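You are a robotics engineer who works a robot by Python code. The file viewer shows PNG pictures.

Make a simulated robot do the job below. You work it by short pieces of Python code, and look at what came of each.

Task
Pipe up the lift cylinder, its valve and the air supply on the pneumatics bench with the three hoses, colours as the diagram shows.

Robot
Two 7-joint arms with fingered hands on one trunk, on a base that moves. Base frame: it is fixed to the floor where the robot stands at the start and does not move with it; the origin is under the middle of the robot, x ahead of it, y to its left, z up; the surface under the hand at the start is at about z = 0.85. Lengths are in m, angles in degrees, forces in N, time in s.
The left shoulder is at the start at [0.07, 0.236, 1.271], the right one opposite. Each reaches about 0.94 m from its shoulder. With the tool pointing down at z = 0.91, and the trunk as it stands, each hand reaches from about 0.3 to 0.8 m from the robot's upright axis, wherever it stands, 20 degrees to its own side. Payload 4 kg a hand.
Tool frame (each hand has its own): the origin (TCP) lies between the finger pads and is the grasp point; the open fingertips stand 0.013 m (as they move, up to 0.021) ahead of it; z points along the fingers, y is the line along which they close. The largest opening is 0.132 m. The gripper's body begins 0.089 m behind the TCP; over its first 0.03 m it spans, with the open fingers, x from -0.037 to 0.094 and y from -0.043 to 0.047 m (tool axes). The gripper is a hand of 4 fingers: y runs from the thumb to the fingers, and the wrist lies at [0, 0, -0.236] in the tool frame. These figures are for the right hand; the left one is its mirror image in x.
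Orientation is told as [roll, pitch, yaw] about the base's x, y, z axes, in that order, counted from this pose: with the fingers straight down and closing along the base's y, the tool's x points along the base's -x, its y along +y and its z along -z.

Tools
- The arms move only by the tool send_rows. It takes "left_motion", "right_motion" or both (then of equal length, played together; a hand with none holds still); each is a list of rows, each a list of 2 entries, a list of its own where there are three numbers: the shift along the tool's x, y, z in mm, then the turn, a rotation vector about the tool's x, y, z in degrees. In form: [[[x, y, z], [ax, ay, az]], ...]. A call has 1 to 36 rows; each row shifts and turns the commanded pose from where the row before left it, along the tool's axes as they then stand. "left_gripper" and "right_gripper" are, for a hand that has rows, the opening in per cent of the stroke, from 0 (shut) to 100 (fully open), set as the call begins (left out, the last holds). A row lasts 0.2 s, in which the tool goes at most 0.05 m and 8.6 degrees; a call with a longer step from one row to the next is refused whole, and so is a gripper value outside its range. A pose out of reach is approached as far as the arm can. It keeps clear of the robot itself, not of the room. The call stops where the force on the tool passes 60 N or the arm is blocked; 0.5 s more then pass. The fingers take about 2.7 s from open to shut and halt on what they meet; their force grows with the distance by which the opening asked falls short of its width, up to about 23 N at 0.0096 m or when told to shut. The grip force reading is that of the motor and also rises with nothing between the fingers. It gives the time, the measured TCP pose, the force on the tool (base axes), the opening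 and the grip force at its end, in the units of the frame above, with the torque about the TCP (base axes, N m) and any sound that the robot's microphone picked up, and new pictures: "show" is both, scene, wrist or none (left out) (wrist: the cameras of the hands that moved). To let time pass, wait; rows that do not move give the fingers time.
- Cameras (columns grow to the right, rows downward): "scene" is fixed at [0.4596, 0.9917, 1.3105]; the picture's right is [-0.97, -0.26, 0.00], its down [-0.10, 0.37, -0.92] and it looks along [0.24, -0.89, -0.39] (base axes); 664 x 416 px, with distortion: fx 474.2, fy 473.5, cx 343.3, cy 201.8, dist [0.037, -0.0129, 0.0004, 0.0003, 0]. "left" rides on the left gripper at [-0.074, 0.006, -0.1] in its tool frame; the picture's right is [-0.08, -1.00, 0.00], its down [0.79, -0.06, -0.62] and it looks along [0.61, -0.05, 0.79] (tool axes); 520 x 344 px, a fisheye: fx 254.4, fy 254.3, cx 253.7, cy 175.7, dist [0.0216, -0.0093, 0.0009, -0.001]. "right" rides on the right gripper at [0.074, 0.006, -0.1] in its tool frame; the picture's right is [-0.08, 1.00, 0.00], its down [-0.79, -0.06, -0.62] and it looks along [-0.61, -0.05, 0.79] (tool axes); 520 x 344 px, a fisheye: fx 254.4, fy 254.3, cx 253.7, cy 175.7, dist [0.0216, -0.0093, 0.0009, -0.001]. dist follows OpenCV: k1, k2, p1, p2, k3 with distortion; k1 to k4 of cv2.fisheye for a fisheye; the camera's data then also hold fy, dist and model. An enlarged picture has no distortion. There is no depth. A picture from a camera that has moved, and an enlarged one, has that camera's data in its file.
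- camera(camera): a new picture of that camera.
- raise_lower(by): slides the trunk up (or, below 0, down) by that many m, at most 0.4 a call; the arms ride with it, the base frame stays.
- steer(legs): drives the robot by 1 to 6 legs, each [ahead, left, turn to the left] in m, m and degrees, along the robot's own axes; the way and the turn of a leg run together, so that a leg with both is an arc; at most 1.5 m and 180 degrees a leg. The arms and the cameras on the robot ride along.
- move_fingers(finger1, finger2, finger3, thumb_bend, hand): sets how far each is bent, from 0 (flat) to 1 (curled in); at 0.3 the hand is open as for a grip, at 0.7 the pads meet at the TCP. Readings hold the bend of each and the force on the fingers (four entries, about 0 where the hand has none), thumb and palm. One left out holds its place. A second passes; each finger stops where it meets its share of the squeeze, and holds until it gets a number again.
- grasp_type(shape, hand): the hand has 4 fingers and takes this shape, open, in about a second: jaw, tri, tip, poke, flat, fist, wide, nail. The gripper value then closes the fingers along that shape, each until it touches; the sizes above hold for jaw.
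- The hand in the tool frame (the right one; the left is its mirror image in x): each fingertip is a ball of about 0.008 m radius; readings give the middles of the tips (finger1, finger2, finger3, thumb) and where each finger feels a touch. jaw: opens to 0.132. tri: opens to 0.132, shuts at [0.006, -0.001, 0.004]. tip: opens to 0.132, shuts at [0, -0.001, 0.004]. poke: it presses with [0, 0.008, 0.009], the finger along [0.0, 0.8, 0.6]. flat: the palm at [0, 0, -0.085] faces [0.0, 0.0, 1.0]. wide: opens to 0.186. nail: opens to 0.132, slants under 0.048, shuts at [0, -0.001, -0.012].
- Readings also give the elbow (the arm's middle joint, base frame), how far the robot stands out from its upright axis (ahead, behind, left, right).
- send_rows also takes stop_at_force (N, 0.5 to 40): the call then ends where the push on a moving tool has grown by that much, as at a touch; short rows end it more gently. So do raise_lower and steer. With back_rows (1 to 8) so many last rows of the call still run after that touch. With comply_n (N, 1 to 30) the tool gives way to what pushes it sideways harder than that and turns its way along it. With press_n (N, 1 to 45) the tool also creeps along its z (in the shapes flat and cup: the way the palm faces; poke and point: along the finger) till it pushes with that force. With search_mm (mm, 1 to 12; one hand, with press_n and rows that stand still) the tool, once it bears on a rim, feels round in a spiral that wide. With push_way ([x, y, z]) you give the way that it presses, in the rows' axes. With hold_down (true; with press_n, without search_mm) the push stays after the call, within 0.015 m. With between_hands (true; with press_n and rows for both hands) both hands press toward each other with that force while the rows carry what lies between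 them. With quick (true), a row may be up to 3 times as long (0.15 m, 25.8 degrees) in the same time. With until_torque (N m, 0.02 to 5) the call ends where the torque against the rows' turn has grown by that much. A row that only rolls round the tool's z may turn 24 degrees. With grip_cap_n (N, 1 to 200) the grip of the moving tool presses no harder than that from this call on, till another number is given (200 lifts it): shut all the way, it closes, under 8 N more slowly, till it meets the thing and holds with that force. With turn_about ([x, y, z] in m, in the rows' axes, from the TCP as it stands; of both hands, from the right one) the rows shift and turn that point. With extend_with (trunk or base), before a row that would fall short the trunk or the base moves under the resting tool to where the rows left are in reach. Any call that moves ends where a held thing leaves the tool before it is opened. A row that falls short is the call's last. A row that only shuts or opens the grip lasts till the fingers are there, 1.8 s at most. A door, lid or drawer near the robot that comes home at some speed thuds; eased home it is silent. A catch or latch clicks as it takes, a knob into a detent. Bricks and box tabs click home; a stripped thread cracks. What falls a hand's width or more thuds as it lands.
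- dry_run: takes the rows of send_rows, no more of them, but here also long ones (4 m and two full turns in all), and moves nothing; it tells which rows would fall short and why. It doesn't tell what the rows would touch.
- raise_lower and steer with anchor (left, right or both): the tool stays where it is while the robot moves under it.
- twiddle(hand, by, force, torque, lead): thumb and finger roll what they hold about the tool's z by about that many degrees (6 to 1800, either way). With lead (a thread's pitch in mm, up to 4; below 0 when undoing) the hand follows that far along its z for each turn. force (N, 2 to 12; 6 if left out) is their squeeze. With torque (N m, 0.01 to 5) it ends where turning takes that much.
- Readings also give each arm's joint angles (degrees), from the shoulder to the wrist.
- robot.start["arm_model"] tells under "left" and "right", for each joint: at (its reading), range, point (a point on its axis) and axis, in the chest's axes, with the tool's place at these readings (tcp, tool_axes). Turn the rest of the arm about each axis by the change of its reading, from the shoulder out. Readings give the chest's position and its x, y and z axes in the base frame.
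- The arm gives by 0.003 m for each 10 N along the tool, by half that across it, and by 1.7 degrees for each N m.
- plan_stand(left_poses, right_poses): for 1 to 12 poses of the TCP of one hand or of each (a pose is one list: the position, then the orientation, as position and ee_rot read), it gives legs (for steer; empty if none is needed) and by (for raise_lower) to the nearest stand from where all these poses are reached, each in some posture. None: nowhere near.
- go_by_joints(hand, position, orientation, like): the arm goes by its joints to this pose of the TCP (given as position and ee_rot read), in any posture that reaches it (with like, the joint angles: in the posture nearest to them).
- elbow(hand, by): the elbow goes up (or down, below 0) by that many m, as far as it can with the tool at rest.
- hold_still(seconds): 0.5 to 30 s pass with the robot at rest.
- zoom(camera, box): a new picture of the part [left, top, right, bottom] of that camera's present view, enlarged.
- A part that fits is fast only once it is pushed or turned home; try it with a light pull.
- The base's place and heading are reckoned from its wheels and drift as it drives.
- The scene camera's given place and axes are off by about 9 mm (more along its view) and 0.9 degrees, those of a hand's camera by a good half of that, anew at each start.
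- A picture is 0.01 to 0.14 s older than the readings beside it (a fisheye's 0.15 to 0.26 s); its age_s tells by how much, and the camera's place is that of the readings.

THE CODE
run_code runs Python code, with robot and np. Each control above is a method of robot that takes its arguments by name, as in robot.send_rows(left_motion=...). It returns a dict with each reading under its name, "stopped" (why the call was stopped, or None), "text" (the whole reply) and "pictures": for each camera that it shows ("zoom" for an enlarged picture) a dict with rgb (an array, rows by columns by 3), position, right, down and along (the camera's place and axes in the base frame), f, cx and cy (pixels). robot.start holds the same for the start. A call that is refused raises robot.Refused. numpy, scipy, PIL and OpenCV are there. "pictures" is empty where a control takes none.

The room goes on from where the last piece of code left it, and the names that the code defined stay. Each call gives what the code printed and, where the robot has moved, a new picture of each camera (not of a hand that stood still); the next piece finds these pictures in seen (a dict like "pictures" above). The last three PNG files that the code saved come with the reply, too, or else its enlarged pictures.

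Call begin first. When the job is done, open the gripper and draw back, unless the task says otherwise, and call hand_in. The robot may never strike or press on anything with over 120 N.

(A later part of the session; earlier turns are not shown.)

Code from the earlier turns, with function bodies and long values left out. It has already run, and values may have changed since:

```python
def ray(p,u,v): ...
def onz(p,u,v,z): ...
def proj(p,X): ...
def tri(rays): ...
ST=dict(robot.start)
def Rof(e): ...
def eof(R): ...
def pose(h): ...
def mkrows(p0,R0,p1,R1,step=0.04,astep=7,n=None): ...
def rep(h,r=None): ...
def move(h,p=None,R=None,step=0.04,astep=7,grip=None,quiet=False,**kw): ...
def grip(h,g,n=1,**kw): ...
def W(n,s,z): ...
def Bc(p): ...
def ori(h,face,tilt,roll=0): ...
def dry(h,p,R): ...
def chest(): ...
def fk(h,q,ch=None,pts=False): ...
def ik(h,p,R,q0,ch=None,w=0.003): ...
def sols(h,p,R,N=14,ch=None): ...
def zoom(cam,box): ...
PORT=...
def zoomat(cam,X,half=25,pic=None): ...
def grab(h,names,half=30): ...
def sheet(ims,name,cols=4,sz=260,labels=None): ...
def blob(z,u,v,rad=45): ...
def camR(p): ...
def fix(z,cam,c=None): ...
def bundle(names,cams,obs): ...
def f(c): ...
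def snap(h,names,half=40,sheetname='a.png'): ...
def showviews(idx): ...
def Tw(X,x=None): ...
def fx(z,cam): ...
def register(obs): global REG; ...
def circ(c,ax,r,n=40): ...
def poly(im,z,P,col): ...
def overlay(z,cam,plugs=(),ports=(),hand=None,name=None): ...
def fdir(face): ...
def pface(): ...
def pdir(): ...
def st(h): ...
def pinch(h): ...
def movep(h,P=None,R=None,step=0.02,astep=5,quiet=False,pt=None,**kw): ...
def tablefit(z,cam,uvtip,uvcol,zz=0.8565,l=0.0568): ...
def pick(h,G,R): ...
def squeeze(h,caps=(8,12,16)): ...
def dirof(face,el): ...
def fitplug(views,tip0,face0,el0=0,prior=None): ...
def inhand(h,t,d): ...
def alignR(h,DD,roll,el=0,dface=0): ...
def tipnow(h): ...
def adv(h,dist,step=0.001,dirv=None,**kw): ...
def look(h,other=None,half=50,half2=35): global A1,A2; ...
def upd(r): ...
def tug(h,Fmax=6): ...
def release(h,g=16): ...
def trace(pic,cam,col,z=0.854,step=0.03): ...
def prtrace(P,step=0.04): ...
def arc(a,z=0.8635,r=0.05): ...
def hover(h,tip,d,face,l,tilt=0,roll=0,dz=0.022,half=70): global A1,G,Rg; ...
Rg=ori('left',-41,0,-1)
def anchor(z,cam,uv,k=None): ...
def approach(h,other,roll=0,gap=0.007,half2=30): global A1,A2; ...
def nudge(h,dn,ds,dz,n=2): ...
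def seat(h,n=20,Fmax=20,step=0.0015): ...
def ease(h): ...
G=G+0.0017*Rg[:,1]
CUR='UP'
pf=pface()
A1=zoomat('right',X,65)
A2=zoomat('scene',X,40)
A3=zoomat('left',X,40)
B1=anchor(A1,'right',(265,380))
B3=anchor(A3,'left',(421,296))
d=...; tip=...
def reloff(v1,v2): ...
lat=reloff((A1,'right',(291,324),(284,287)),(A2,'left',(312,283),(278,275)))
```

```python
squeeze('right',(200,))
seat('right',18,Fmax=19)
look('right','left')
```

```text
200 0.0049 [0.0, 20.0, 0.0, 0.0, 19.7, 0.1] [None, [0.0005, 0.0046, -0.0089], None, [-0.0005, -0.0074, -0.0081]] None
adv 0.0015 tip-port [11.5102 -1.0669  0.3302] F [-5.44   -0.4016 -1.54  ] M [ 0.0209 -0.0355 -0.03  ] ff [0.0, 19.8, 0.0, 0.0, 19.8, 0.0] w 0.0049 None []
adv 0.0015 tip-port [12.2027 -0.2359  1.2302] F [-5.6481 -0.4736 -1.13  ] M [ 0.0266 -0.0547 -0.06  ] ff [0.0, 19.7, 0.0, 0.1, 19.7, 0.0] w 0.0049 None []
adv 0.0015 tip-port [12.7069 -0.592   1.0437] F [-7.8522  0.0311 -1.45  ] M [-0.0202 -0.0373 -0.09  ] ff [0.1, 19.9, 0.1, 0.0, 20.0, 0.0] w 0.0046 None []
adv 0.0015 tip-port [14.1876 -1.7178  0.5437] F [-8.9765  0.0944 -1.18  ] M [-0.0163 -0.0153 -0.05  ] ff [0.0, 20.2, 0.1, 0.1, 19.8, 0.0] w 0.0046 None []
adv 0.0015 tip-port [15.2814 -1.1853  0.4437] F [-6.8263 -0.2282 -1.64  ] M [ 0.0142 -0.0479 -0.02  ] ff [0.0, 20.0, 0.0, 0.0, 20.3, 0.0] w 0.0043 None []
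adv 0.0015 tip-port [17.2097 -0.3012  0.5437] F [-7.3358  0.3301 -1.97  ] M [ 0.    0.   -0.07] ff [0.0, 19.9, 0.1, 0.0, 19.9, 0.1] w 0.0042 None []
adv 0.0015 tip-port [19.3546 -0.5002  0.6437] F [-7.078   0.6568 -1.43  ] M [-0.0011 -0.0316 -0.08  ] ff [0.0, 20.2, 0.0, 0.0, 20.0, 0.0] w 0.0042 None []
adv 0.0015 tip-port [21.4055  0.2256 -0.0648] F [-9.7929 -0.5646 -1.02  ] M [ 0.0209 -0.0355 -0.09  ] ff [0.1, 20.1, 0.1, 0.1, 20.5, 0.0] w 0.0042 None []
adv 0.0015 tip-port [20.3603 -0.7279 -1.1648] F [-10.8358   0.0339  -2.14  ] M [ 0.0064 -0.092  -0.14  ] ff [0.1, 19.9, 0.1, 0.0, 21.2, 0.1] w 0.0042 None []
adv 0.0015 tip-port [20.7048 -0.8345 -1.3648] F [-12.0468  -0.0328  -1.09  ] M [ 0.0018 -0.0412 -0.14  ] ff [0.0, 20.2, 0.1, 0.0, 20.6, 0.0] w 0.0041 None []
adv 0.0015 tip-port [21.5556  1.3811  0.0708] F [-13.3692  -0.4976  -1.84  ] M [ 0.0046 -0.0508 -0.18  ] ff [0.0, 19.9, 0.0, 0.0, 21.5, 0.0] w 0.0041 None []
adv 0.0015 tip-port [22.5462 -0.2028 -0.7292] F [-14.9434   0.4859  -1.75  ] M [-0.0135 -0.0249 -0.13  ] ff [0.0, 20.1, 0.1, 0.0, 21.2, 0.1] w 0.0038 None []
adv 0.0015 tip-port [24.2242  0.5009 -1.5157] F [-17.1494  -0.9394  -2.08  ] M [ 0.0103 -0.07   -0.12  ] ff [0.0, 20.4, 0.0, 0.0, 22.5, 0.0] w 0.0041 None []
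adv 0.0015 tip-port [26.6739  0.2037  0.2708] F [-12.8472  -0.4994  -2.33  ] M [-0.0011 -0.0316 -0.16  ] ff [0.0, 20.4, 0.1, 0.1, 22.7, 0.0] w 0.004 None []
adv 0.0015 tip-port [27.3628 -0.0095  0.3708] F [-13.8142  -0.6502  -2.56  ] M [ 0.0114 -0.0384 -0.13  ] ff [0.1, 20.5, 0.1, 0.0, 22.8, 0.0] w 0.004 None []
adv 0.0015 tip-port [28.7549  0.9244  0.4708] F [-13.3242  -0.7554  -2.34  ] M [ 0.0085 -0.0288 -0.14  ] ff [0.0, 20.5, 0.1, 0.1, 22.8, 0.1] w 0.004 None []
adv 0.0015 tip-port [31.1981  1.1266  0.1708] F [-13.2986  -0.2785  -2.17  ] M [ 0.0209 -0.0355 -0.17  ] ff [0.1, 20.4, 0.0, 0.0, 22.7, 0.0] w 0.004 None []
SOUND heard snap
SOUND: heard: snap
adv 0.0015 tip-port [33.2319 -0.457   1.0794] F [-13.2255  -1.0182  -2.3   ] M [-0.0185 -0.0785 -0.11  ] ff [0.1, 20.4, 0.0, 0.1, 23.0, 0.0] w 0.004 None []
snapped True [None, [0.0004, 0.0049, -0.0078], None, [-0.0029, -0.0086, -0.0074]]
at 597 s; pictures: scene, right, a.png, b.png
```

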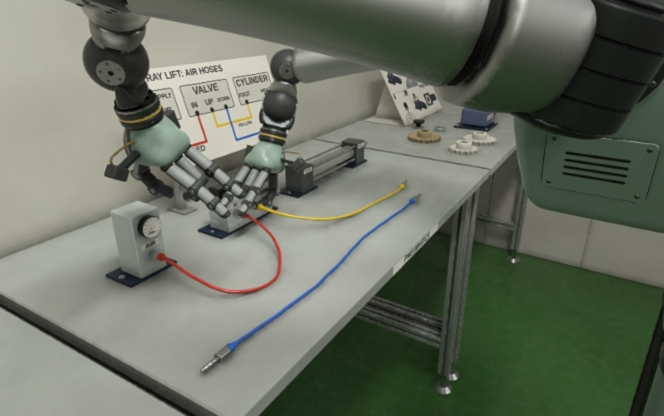

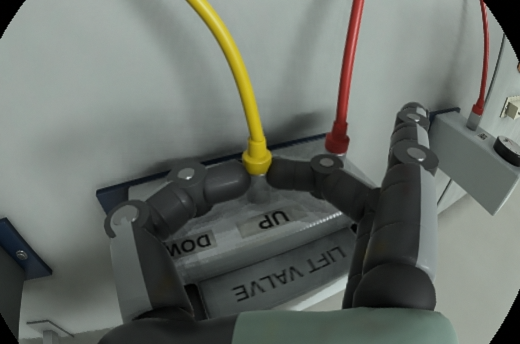

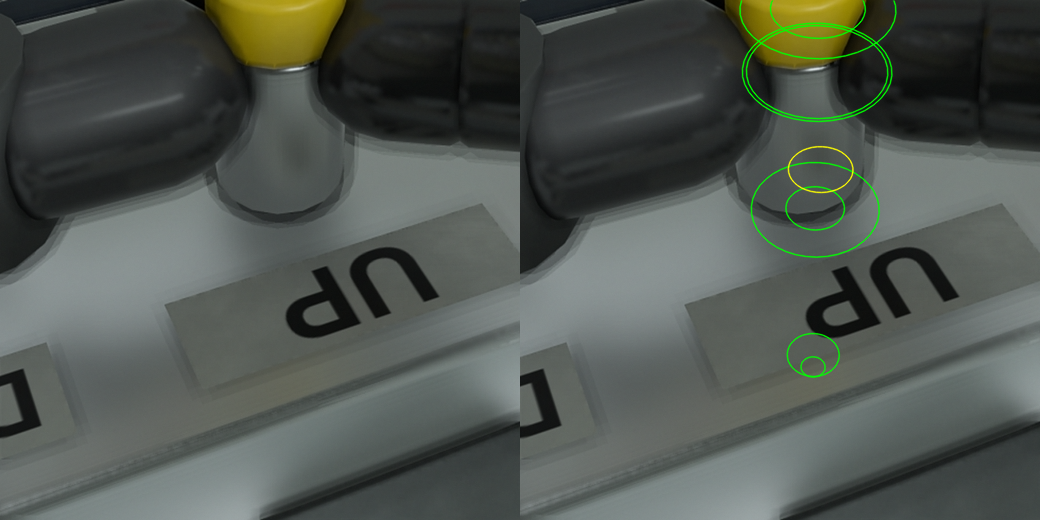

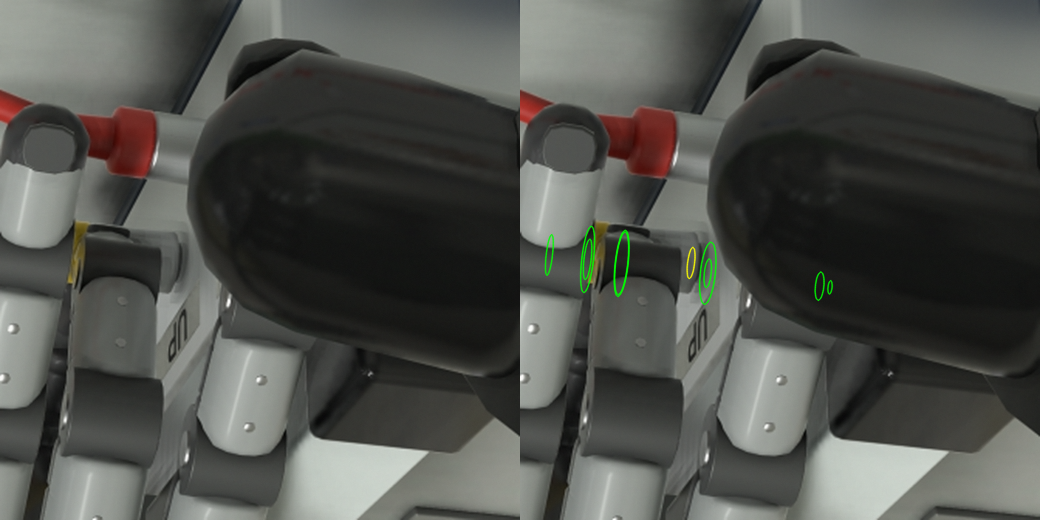

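```python
adv('right',0.0015,step=0.0005)
tug('right',4)
def release(h,g=16,back=0.018):
    r=grip(h,g,n=8);upd(robot.hold_still(seconds=0.5))
    p,R=pose(h)
    move(h,p-back*pdir()-0.004*R[:,2],R,step=0.003,stop_at_force=4)
    p,R=pose(h)
    move(h,p-0.025*R[:,2]-0.005*pdir(),R,step=0.005,stop_at_force=4)
    p,R=pose(h)
    move(h,p+W(-0.03,0,0.06),R,step=0.02,stop_at_force=8)
release('right')
A2=zoomat('left',PORT[CUR]-0.025*pdir(),30);A3=zoomat('scene',PORT[CUR]-0.025*pdir(),40)
```

```text
adv 0.0015 tip-port [34.0725 -1.1528  1.2843] F [-15.0013  -0.762   -3.45  ] M [ 0.0238 -0.0451 -0.16  ] ff [0.0, 20.5, 0.0, 0.1, 23.0, 0.0] w 0.0037 None []
adv -0.0015 tip-port [33.9479 -1.2739  1.4352] F [-11.1146  -0.2573  -2.17  ] M [ 0.043  -0.0394 -0.12  ] ff [0.1, 20.6, 0.0, 0.1, 22.5, 0.0] w 0.0037 None []
adv -0.0015 tip-port [33.9479 -1.2739  1.5352] F [-7.2528 -0.3024 -2.49  ] M [ 0.0316 -0.0011 -0.11  ] ff [0.0, 20.5, 0.0, 0.1, 23.3, 0.0] w 0.0034 None []
adv -0.0015 tip-port [33.852  -1.3023  1.6352] F [-5.3533  0.2916 -3.47  ] M [ 0.0067  0.0124 -0.09  ] ff [0.0, 20.4, 0.0, 0.1, 22.4, 0.0] w 0.0032 None []
adv -0.0015 tip-port [33.7269 -1.2309  1.9437] F [-2.4403  0.3514 -4.2   ] M [-0.0085  0.0288 -0.08  ] ff [0.0, 20.3, 0.0, 0.0, 22.7, 0.0] w 0.003 None []
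adv -0.0015 tip-port [33.4265 -1.3996  2.0387] F [ 2.0025 -0.1056 -3.08  ] M [ 0.0242  0.0593 -0.06  ] ff [0.0, 20.4, 0.0, 0.0, 22.3, 0.0] w 0.003 None []
adv -0.0015 tip-port [33.7577 -0.0542  1.2302] F [ 4.4851  0.4212 -3.67  ] M [ 0.006   0.0852 -0.03  ] ff [0.0, 20.5, 0.0, 0.0, 22.0, 0.1] w 0.0029 None []
adv 0.0015 tip-port [33.7825  0.019   1.308 ] F [ 1.9905  0.8503 -3.4   ] M [ 0.0146  0.0565 -0.01  ] ff [0.0, 20.7, 0.0, 0.0, 21.5, 0.1] w 0.0029 None []
right p [0.8793 0.1249 0.8958] e [22.2, -3.7, -12.3] F [-0.1, 0.0, -0.1] M [0.0, 0.02, 0.04] w 0.0223 g 0.1 ff [0.0, 0.0, 0.1, 0.0, 0.1, 0.0] stop None
right p [0.8691 0.1178 0.9174] e [22.2, -3.7, -12.3] F [-0.4, 0.1, 0.6] M [-0.01, 0.01, -0.01] w 0.0223 g 0.1 ff [0.0, 0.0, 0.0, 0.0, 0.0, 0.0] stop None
right p [0.8419 0.1262 0.9793] e [22.2, -3.7, -12.3] F [0.0, -0.8, 0.7] M [0.0, -0.01, -0.01] w 0.0223 g 0.0 ff [0.1, 0.1, 0.0, 0.1, 0.0, 0.1] stop None
at 616 s; pictures: scene, right, 921_zoom.png, 923_zoom.png
```

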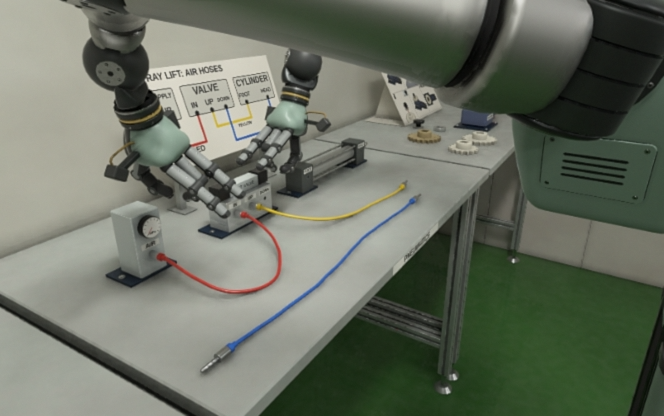

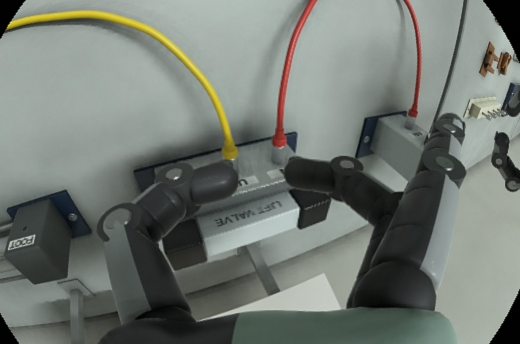

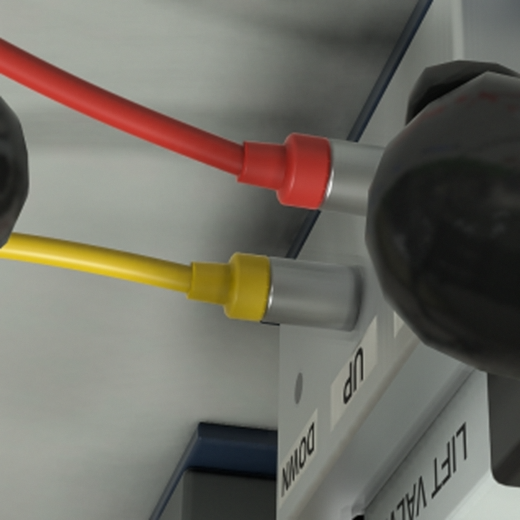

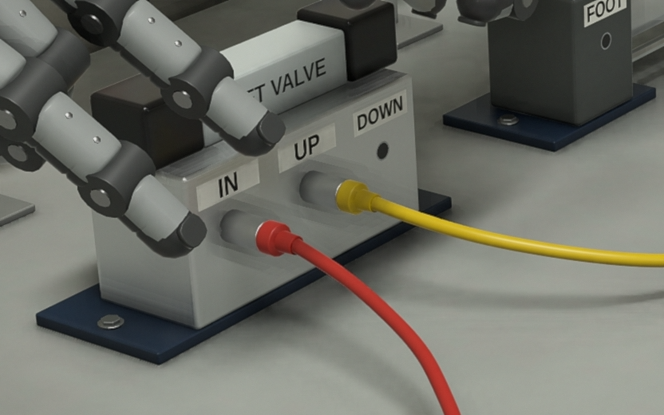

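```python
move('left',W(0.68,0.64,1.05),ori('left',-40,15),quiet=True)
move('right',W(0.68,0.18,1.04),ori('right',10,15),quiet=True)
r=upd(robot.steer(legs=[[0.0,-0.44,0]]));print(r['robot x, y, heading'],r['stopped'],Bc(r['chest position']))
move('left',W(0.74,0.16,0.98),ori('left',0,20));print(ST['left_joint angles'])
i1=snap('left',['FOOT','DOWN'])
move('right',W(0.75,-0.14,0.98),ori('right',0,20))
i2=snap('right',['HEAD'])
showviews([i1,i2])
```

```text
[0.1245, -0.0585, -16.9] None [ 0.1381 -0.0163  1.273 ]
left p [ 0.7536 -0.06    0.9792] e [-0.1, 19.8, 163.4] F [-0.5, -0.5, -0.6] M [-0.02, -0.01, -0.01] w 0.0219 g 0.1 ff [0.1, 0.0, 0.1, 0.0, 0.0, 0.0] stop None
[104.1, 37.4, -108.2, 104.3, -70.1, -10.0, 66.4]
right p [ 0.6785 -0.3448  0.9794] e [-0.2, -19.8, -16.4] F [0.0, -0.1, 0.4] M [-0.01, 0.0, -0.02] w 0.0223 g 0.1 ff [0.0, 0.0, 0.0, 0.0, 0.0, 0.0] stop None
at 627 s; pictures: scene, right, left, a.png
```

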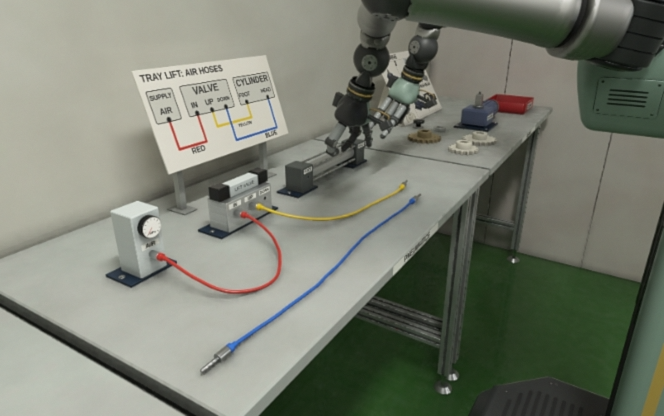

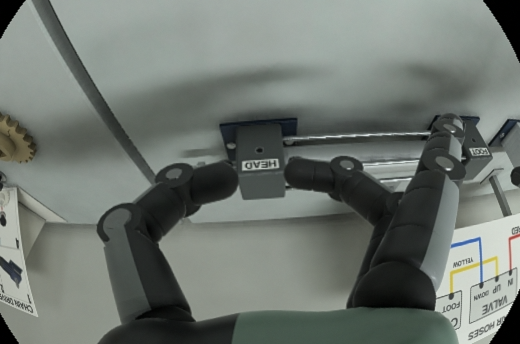

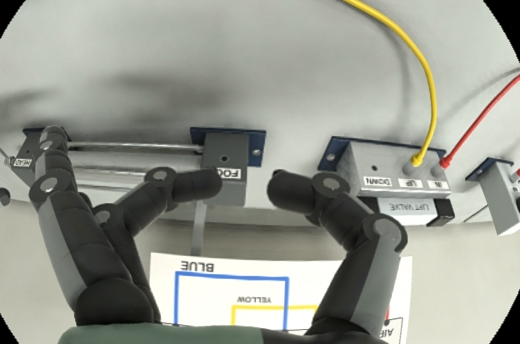

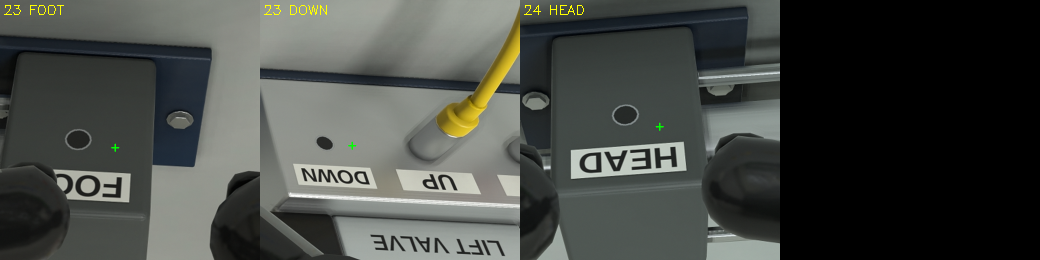

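```python
register([(23,'FOOT',(78,139)),(23,'DOWN',(324,143)),(24,'HEAD',(625,115))])
for c in ['yellow','blue']:
    print(c);prtrace(trace(seen['scene'],'scene',c))
Y=onz(fx(seen['scene'],'scene'),405,184,0.857);print(Bc(Y))
move('right',W(0.66,-0.33,1.03),ori('right',20,15),quiet=True)
move('left',W(0.68,0.02,0.97),ori('left',-60,10),quiet=True)
movep('left',np.r_[Y[:2],0.925],ori('left',-90,8));upd(robot.hold_still(seconds=0.7));print(ST['left_joint angles'])
A1=zoomat('left',Y,80);A2=zoomat('scene',Y,40)
```

```text
REG [ 0.0018 -0.0106 -0.0003] -0.5959334653986457 [-0.3  0.2 -0.5 -0.6  0.2 -0.7  0.9  0.2  1.  -0.3 -1.2 -0.9 -1.4]
yellow
(0.662,-0.04) (0.654,0.00) (0.656,0.04) (0.664,0.08) (0.669,0.12) (0.672,0.16) (0.680,0.20) (0.700,0.24) (0.764,0.28)
blue
(0.596,0.04) (0.597,0.24) (0.598,0.28) (0.592,0.32) (0.588,0.36) (0.583,0.40) (0.578,0.44) (0.574,0.48) (0.574,0.52) (0.576,0.56) (0.578,0.60) (0.582,0.64) (0.585,0.68)
[ 0.6549 -0.0444  0.857 ]
left p [ 0.6143 -0.2306  0.913 ] e [-0.1, 7.6, 73.5] F [0.0, 0.6, 0.1] M [-0.05, -0.02, -0.02] w 0.0219 g 0.1 ff [0.0, 0.0, 0.0, 0.0, 0.0, 0.0] stop None
   pinch [ 0.656  -0.0452  0.9239]
[100.3, 10.6, -113.1, 91.8, -60.7, 10.2, -7.2]
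at 634 s; pictures: scene, right, left, 943_zoom.png, 945_zoom.png
```

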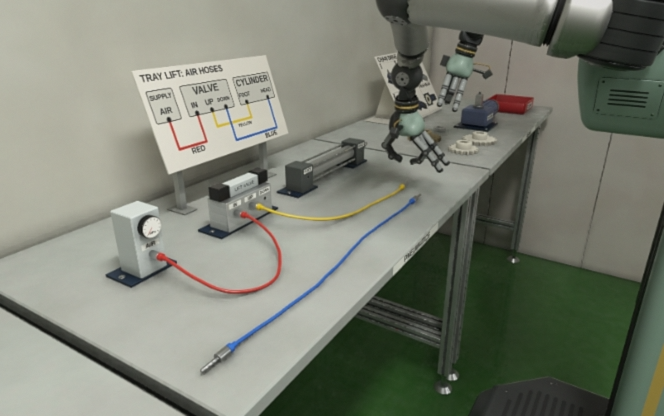

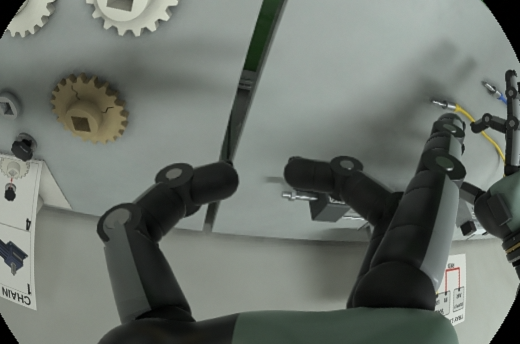

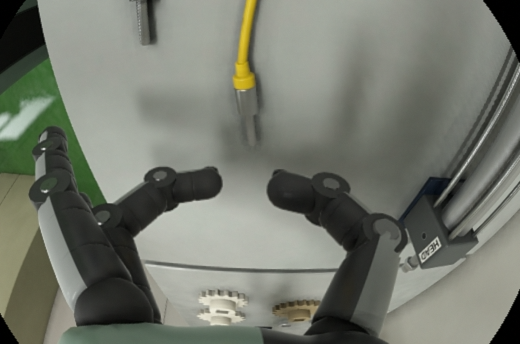

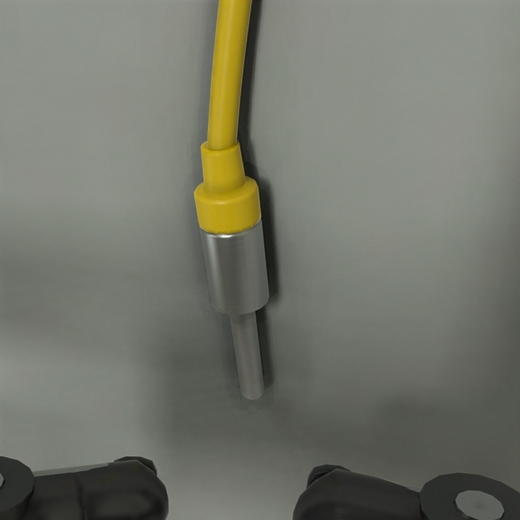

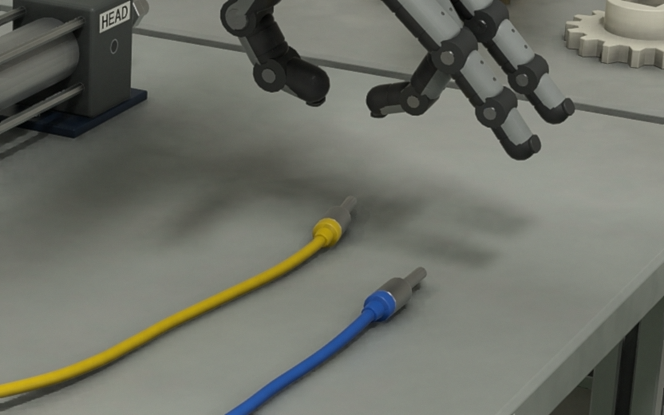

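```python
tip,d,face=tablefit(A1,'left',(252,396),(226,192))
grip('left',18,n=3)
hover('left',tip,d,face-12,0.050,8,-2)
```

```text
tip [ 0.6615 -0.0698  0.8565] len 0.055152253058180785 face -79.8955573594349
left p [ 0.618  -0.2054  0.8677] e [2.0, 8.0, 71.8] F [0.3, -0.1, -0.2] M [0.02, -0.02, -0.03] w 0.0234 g 0.0 ff [0.1, 0.0, 0.0, 0.1, 0.0, 0.0] stop None
   pinch [ 0.6528 -0.02    0.8785]
target [ 0.6527 -0.0206  0.8565] [array([0.5494, 0.0055, 0.8804]), array([ 0.6319, -0.0188,  0.8798]), array([ 0.5488, -0.04  ,  0.887 ]), array([ 0.6722, -0.0211,  0.881 ])] [96.4, 12.3, -117.0, 90.2, -56.8, 9.7, -12.5]
at 638 s; pictures: scene, left, a.png
```

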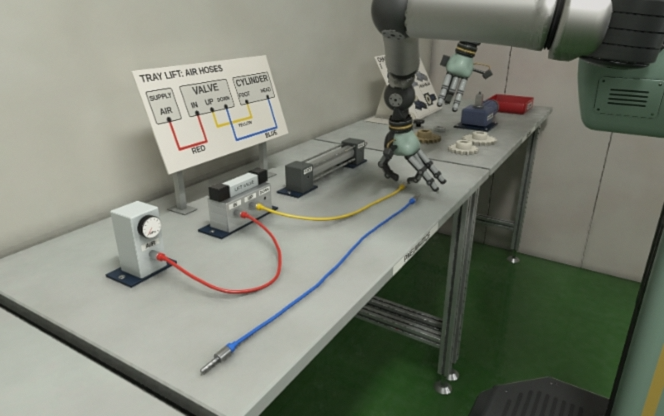

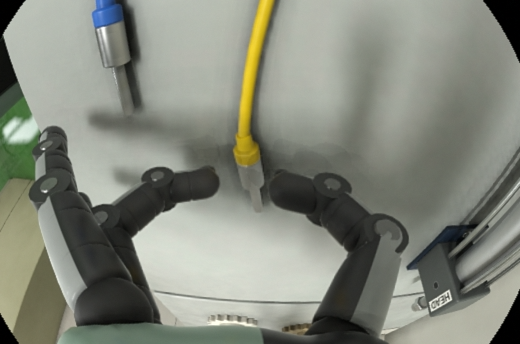

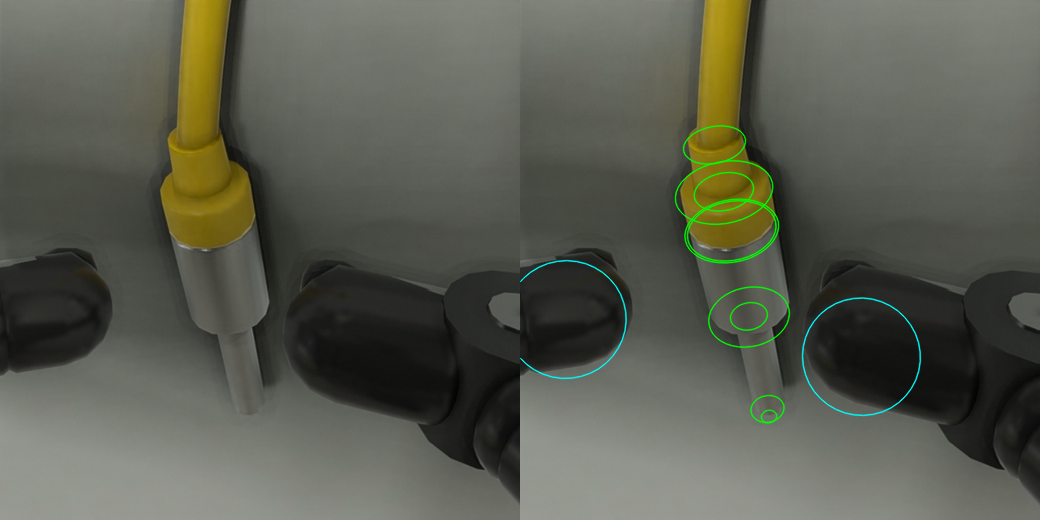

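```python
pick('left',G,Rg)
squeeze('left',(8,12,16))
A1=zoomat('left',pinch('left')+0.012*d,70);A2=zoomat('scene',pinch('left'),40)
```

```text
left p [ 0.6186 -0.2065  0.8468] e [1.9, 8.0, 71.8] F [1.6, 0.0, 3.0] M [-0.02, -0.07, -0.05] w 0.0239 g 0.1 ff [0.1, 0.2, 0.0, 0.0, 2.7, 0.0] stop None
   tips [[-0.0222, 0.1027, -0.0124], [-0.0007, 0.0195, -0.0116], [0.0238, 0.102, -0.0126], [0.0006, -0.0208, -0.0141]] touch [None, None, None, [-0.0056, -0.0168, -0.0038]] mean [0.25, -0.03, 0.45]
left p [ 0.6178 -0.2062  0.8487] e [2.6, 7.9, 71.7] F [-1.5, 1.8, 4.4] M [0.15, 0.35, -0.04] w 0.0098 g 4.9 ff [2.4, 3.9, 1.5, 0.0, 3.9, 0.0] stop None
   tips [[-0.0237, 0.0953, -0.0057], [0.0001, 0.0113, -0.012], [0.0235, 0.0864, -0.0013], [0.0001, -0.0163, -0.0132]] touch [[-0.0242, 0.0942, 0.0008], [-0.0011, 0.0053, -0.0088], [0.0213, 0.0845, 0.0059], [-0.0006, -0.0092, -0.011]] mean [-1.53, 0.61, 3.67]
None
left p [ 0.6188 -0.2054  0.8724] e [2.1, 8.0, 71.8] F [0.0, 0.1, 0.6] M [0.0, -0.01, -0.01] w 0.0098 g 5.7 ff [0.0, 3.8, 0.1, 0.0, 3.9, 0.0] stop None
   tips [[-0.0235, 0.0908, -0.0029], [0.0001, 0.0113, -0.012], [0.0236, 0.0827, 0.0008], [0.0001, -0.0163, -0.0132]] touch [None, [-0.0012, 0.0047, -0.0099], None, [-0.0004, -0.0086, -0.0105]] mean [-0.07, 0.02, -0.22]
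8 0.0081 [0.0, 6.4, 0.1, 0.0, 6.5, 0.0] [None, [-0.0006, 0.0064, -0.0104], None, [0.0004, -0.0077, -0.011]] None
12 0.0075 [0.0, 10.6, 0.0, 0.0, 10.6, 0.0] [None, [-0.0015, 0.0057, -0.0107], None, [0.0002, -0.0074, -0.0113]] None
16 0.0067 [0.0, 13.9, 0.1, 0.0, 14.0, 0.0] [None, [-0.0004, 0.0059, -0.0093], None, [0.0002, -0.0077, -0.0113]] None
at 651 s; pictures: scene, left, 966_zoom.png, 968_zoom.png
```

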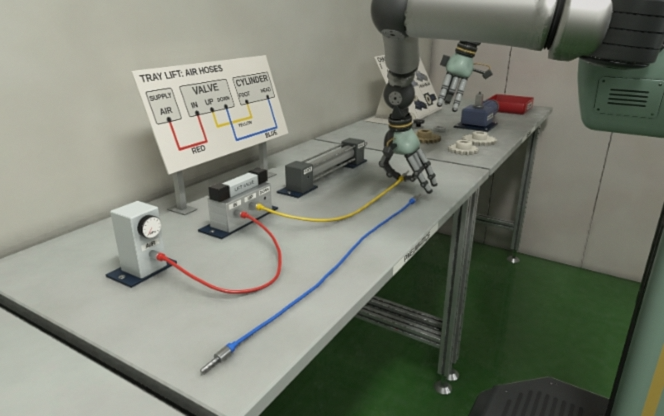

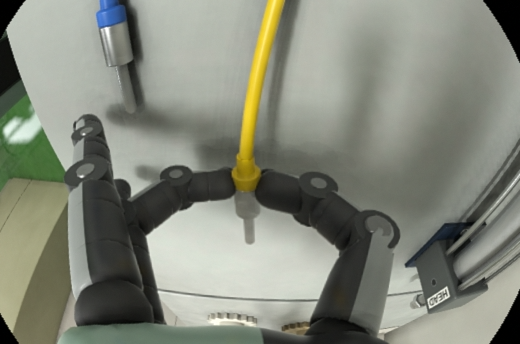

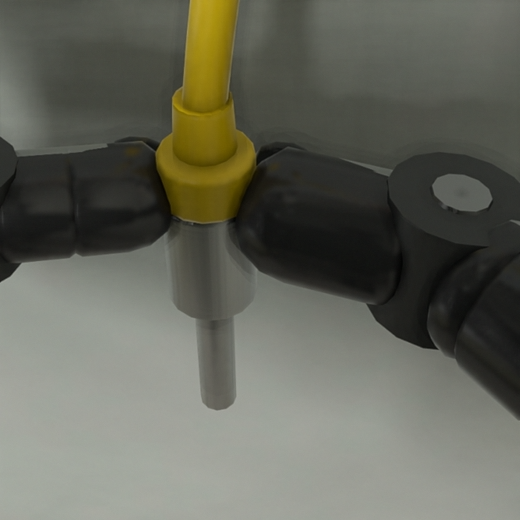

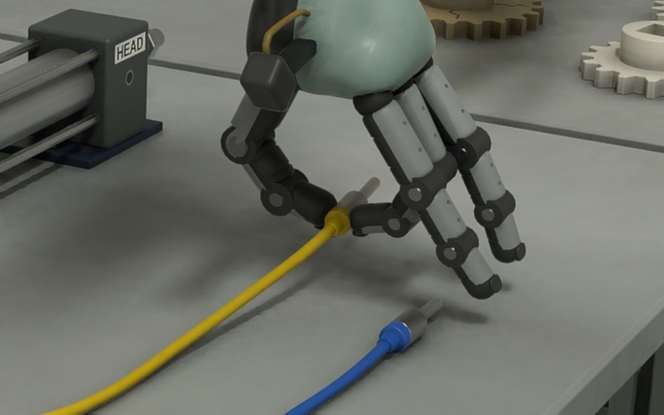

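```python
CUR='FOOT';pf=pface();print(pf,Bc(PORT[CUR]))
movep('left',W(0.69,0.005,0.90),ori('left',-75,8,-10),step=0.008,astep=3,stop_at_force=5,quiet=True)
movep('left',W(0.745,0.07,0.90),ori('left',-40,6,-22),step=0.008,astep=3,stop_at_force=5,quiet=True)
movep('left',PORT[CUR]-0.076*pdir()+[0,0,0.003],ori('left',pf-6,4,-32),step=0.008,astep=3,stop_at_force=5);st('left');print(ST['left_joint angles'])
move('right',W(0.74,-0.22,1.01),ori('right',60,20),quiet=True)
move('right',W(0.79,-0.10,0.975),ori('right',80,20));print(ST['right_joint angles']);upd(robot.hold_still(seconds=0.7))
X=pinch('left')+0.03*pdir()
A1=zoomat('left',X,65);A2=zoomat('scene',X,40);A3=zoomat('right',X,40)
```

```text
0.6040665346013543 [0.8487 0.139  0.8932]
left p [ 0.7782 -0.0931  0.8879] e [32.3, 3.7, 160.2] F [-0.3, 0.3, 0.5] M [0.01, 0.0, 0.0] w 0.007 g 16.4 ff [0.1, 13.6, 0.0, 0.0, 13.9, 0.0] stop None
   pinch [0.7725 0.1389 0.8964]
left p [ 0.7782 -0.0931  0.8879] e [32.3, 3.7, 160.2] F [-0.3, 0.3, 0.5] M [0.01, 0.0, 0.0] w 0.007 g 16.4 ff [0.1, 13.6, 0.0, 0.0, 13.9, 0.0] stop None
   tips [[-0.0233, 0.0857, 0.0004], [0.0001, 0.0113, -0.012], [0.0231, 0.0788, 0.004], [-0.0003, -0.0141, -0.0129]] touch [None, [-0.0003, 0.0055, -0.0103], None, [-0.0006, -0.0077, -0.0115]] mean [0.1, -0.19, -0.21]
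[80.7, 37.7, -94.9, 69.7, -57.8, 23.0, 31.6]
right p [ 0.7282 -0.3213  0.9743] e [0.2, -19.8, 63.4] F [-0.4, 0.2, -0.2] M [-0.02, -0.01, -0.05] w 0.0223 g 0.1 ff [0.0, 0.0, 0.1, 0.0, 0.0, 0.0] stop None
[104.7, 21.2, -118.8, 74.6, -51.1, 27.1, -19.5]
at 665 s; pictures: scene, right, left, 977_zoom.png, 979_zoom.png, 981_zoom.png
```

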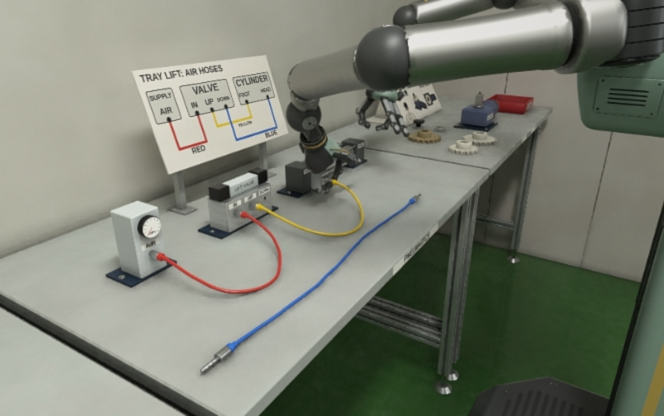

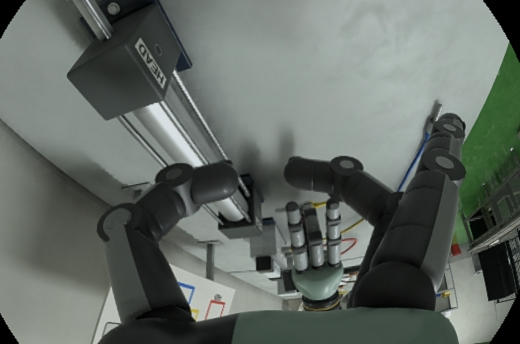

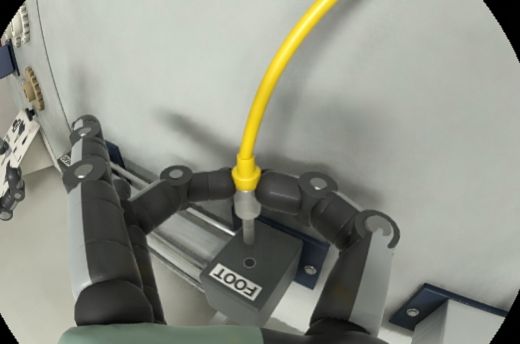

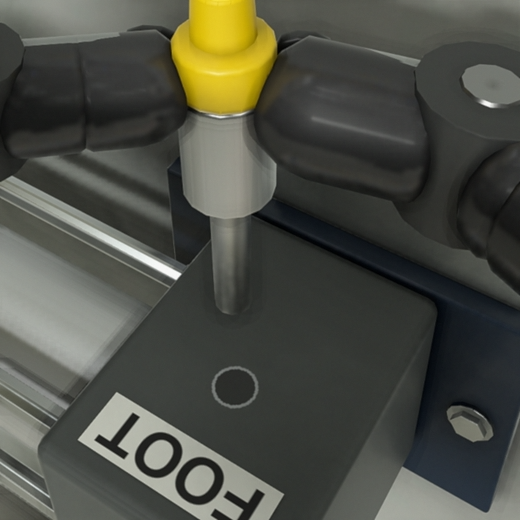

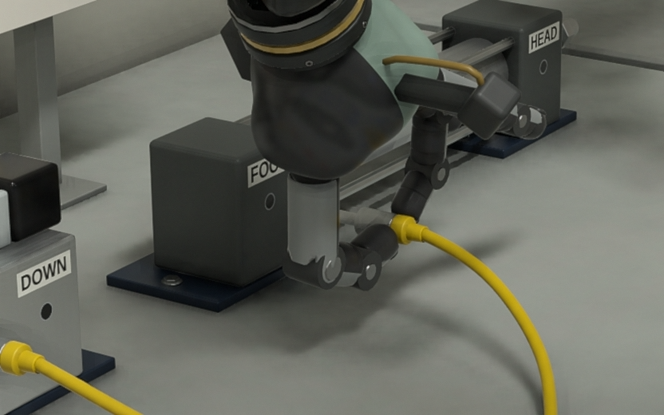

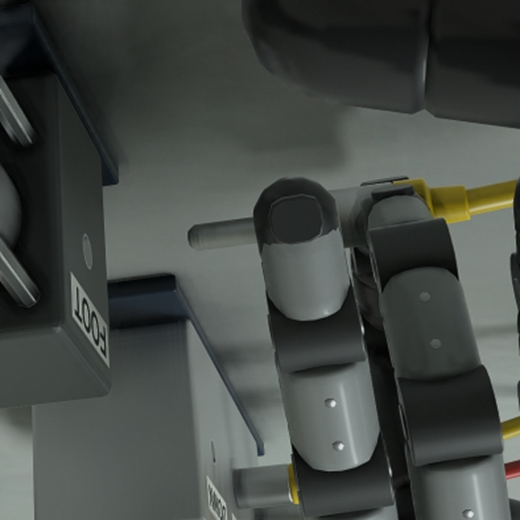

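```python
B1=anchor(A1,'left',(235,387));B3=anchor(A3,'right',(87,251))
tip,d=fitplug([(B1,'left',[('p',0.001,(232,308)),('c',0.049,0.0074,(220,115)),('c',0.029,0.007,(230,218)),('e',0.007,(182,175)),('e',0.007,(276,180)),('e',0.0032,(211,235)),('e',0.0032,(251,235)),('a',(222,10))]),
  (B3,'right',[('p',0.0,(188,237)),('a',(250,231)),('p',0.0655,(468,203))])],pinch('left')+0.05*pdir(),pf)
TT,DD=inhand('left',tip,d);print(Bc(PORT[CUR]),pf)
overlay(B3,'right',[(tip,d)],[CUR],name='c.png')
approach('left','right',-32)
```

```text
anchor left [1.1944 0.5775 1.94  ]
anchor right [ 2.7358 -1.459  -1.9275]
tip [0.8233 0.1392 0.8934] face 0.9 el 0.4 res [-0.4 -0.8  0.4  0.9  0.6 -0.   0.2 -0.1  0.1 -0.  -0.5  0.  -0.4  0.1  0.7 -0.2 -0.1]
in tool [ 0.05   -0.0073 -0.0074] [ 0.9958 -0.091   0.0053] pinch at l= 0.050301547076707386 off [0.0003 0.0034 0.0013]
[0.8487 0.139  0.8932] 0.6040665346013543
left p [ 0.7963 -0.0993  0.889 ] e [31.9, 3.1, 159.7] F [-0.4, 1.0, 0.0] M [0.01, -0.04, 0.01] w 0.0069 g 16.9 ff [0.0, 13.5, 0.0, 0.0, 13.8, 0.1] stop None
   pinch [0.7917 0.1381 0.8975]
tip-port [-6.485  -1.1442  0.8452] [82.9, 33.5, -98.7, 62.5, -57.7, 27.3, 29.9]
at 669 s; pictures: scene, left, c.png, a.png, b.png
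```

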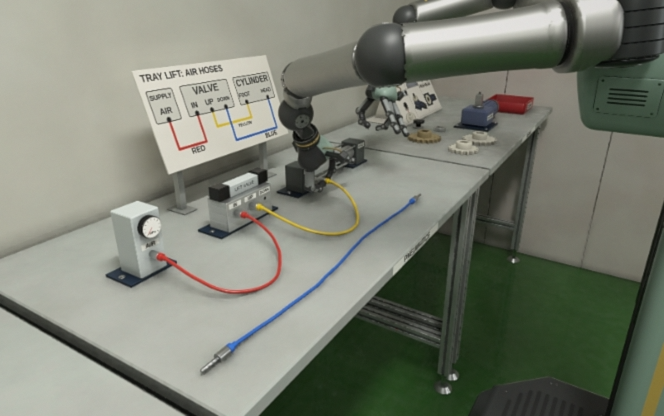

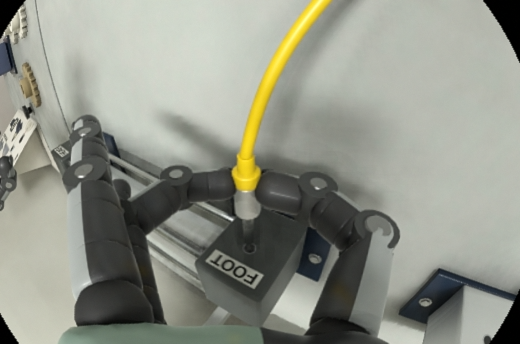

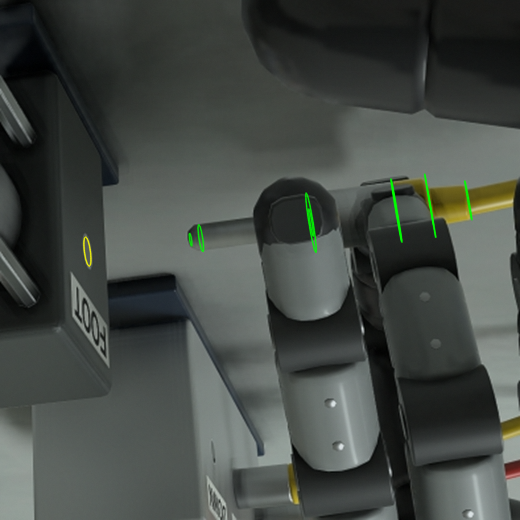

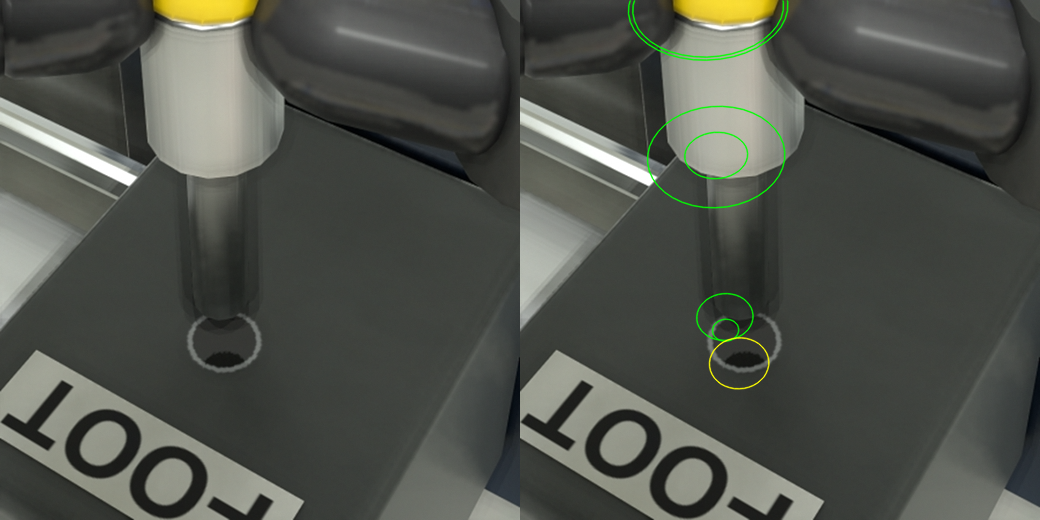

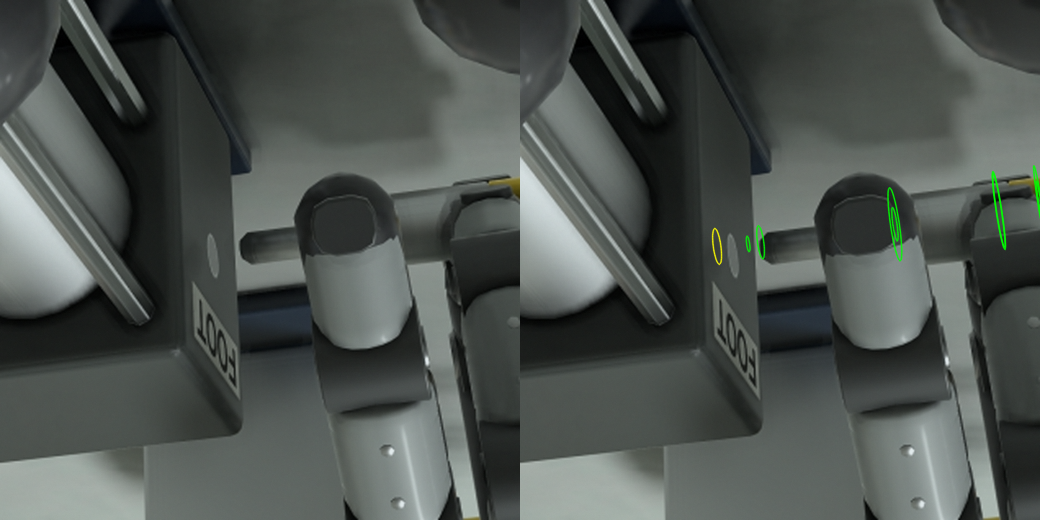

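```python
lat=reloff((A1,'left',(224,342),(220,312)),(A2,'right',(213,256),(240,249)))
nudge('left',1,-lat[1],-lat[2])
r=adv('left',0.017,stop_at_force=4)
look('left','right')
```

```text
anchor left [1.3283 0.4768 1.9328]
anchor right [ 2.8597 -1.4869 -1.9403]
along -5.453284148501485 lat [ 0.0052 -0.4901 -0.2768] [0.00025207264581681587, 0.00025207264581669607]
adv 0.017 tip-port [10.1164 -0.5027  0.7452] F [-3.2411  0.3436 -0.17  ] M [-0.0107 -0.0344  0.03  ] ff [0.1, 13.5, 0.0, 0.1, 13.8, 0.0] w 0.0069 None []
at 674 s; pictures: scene, left, a.png, b.png
```

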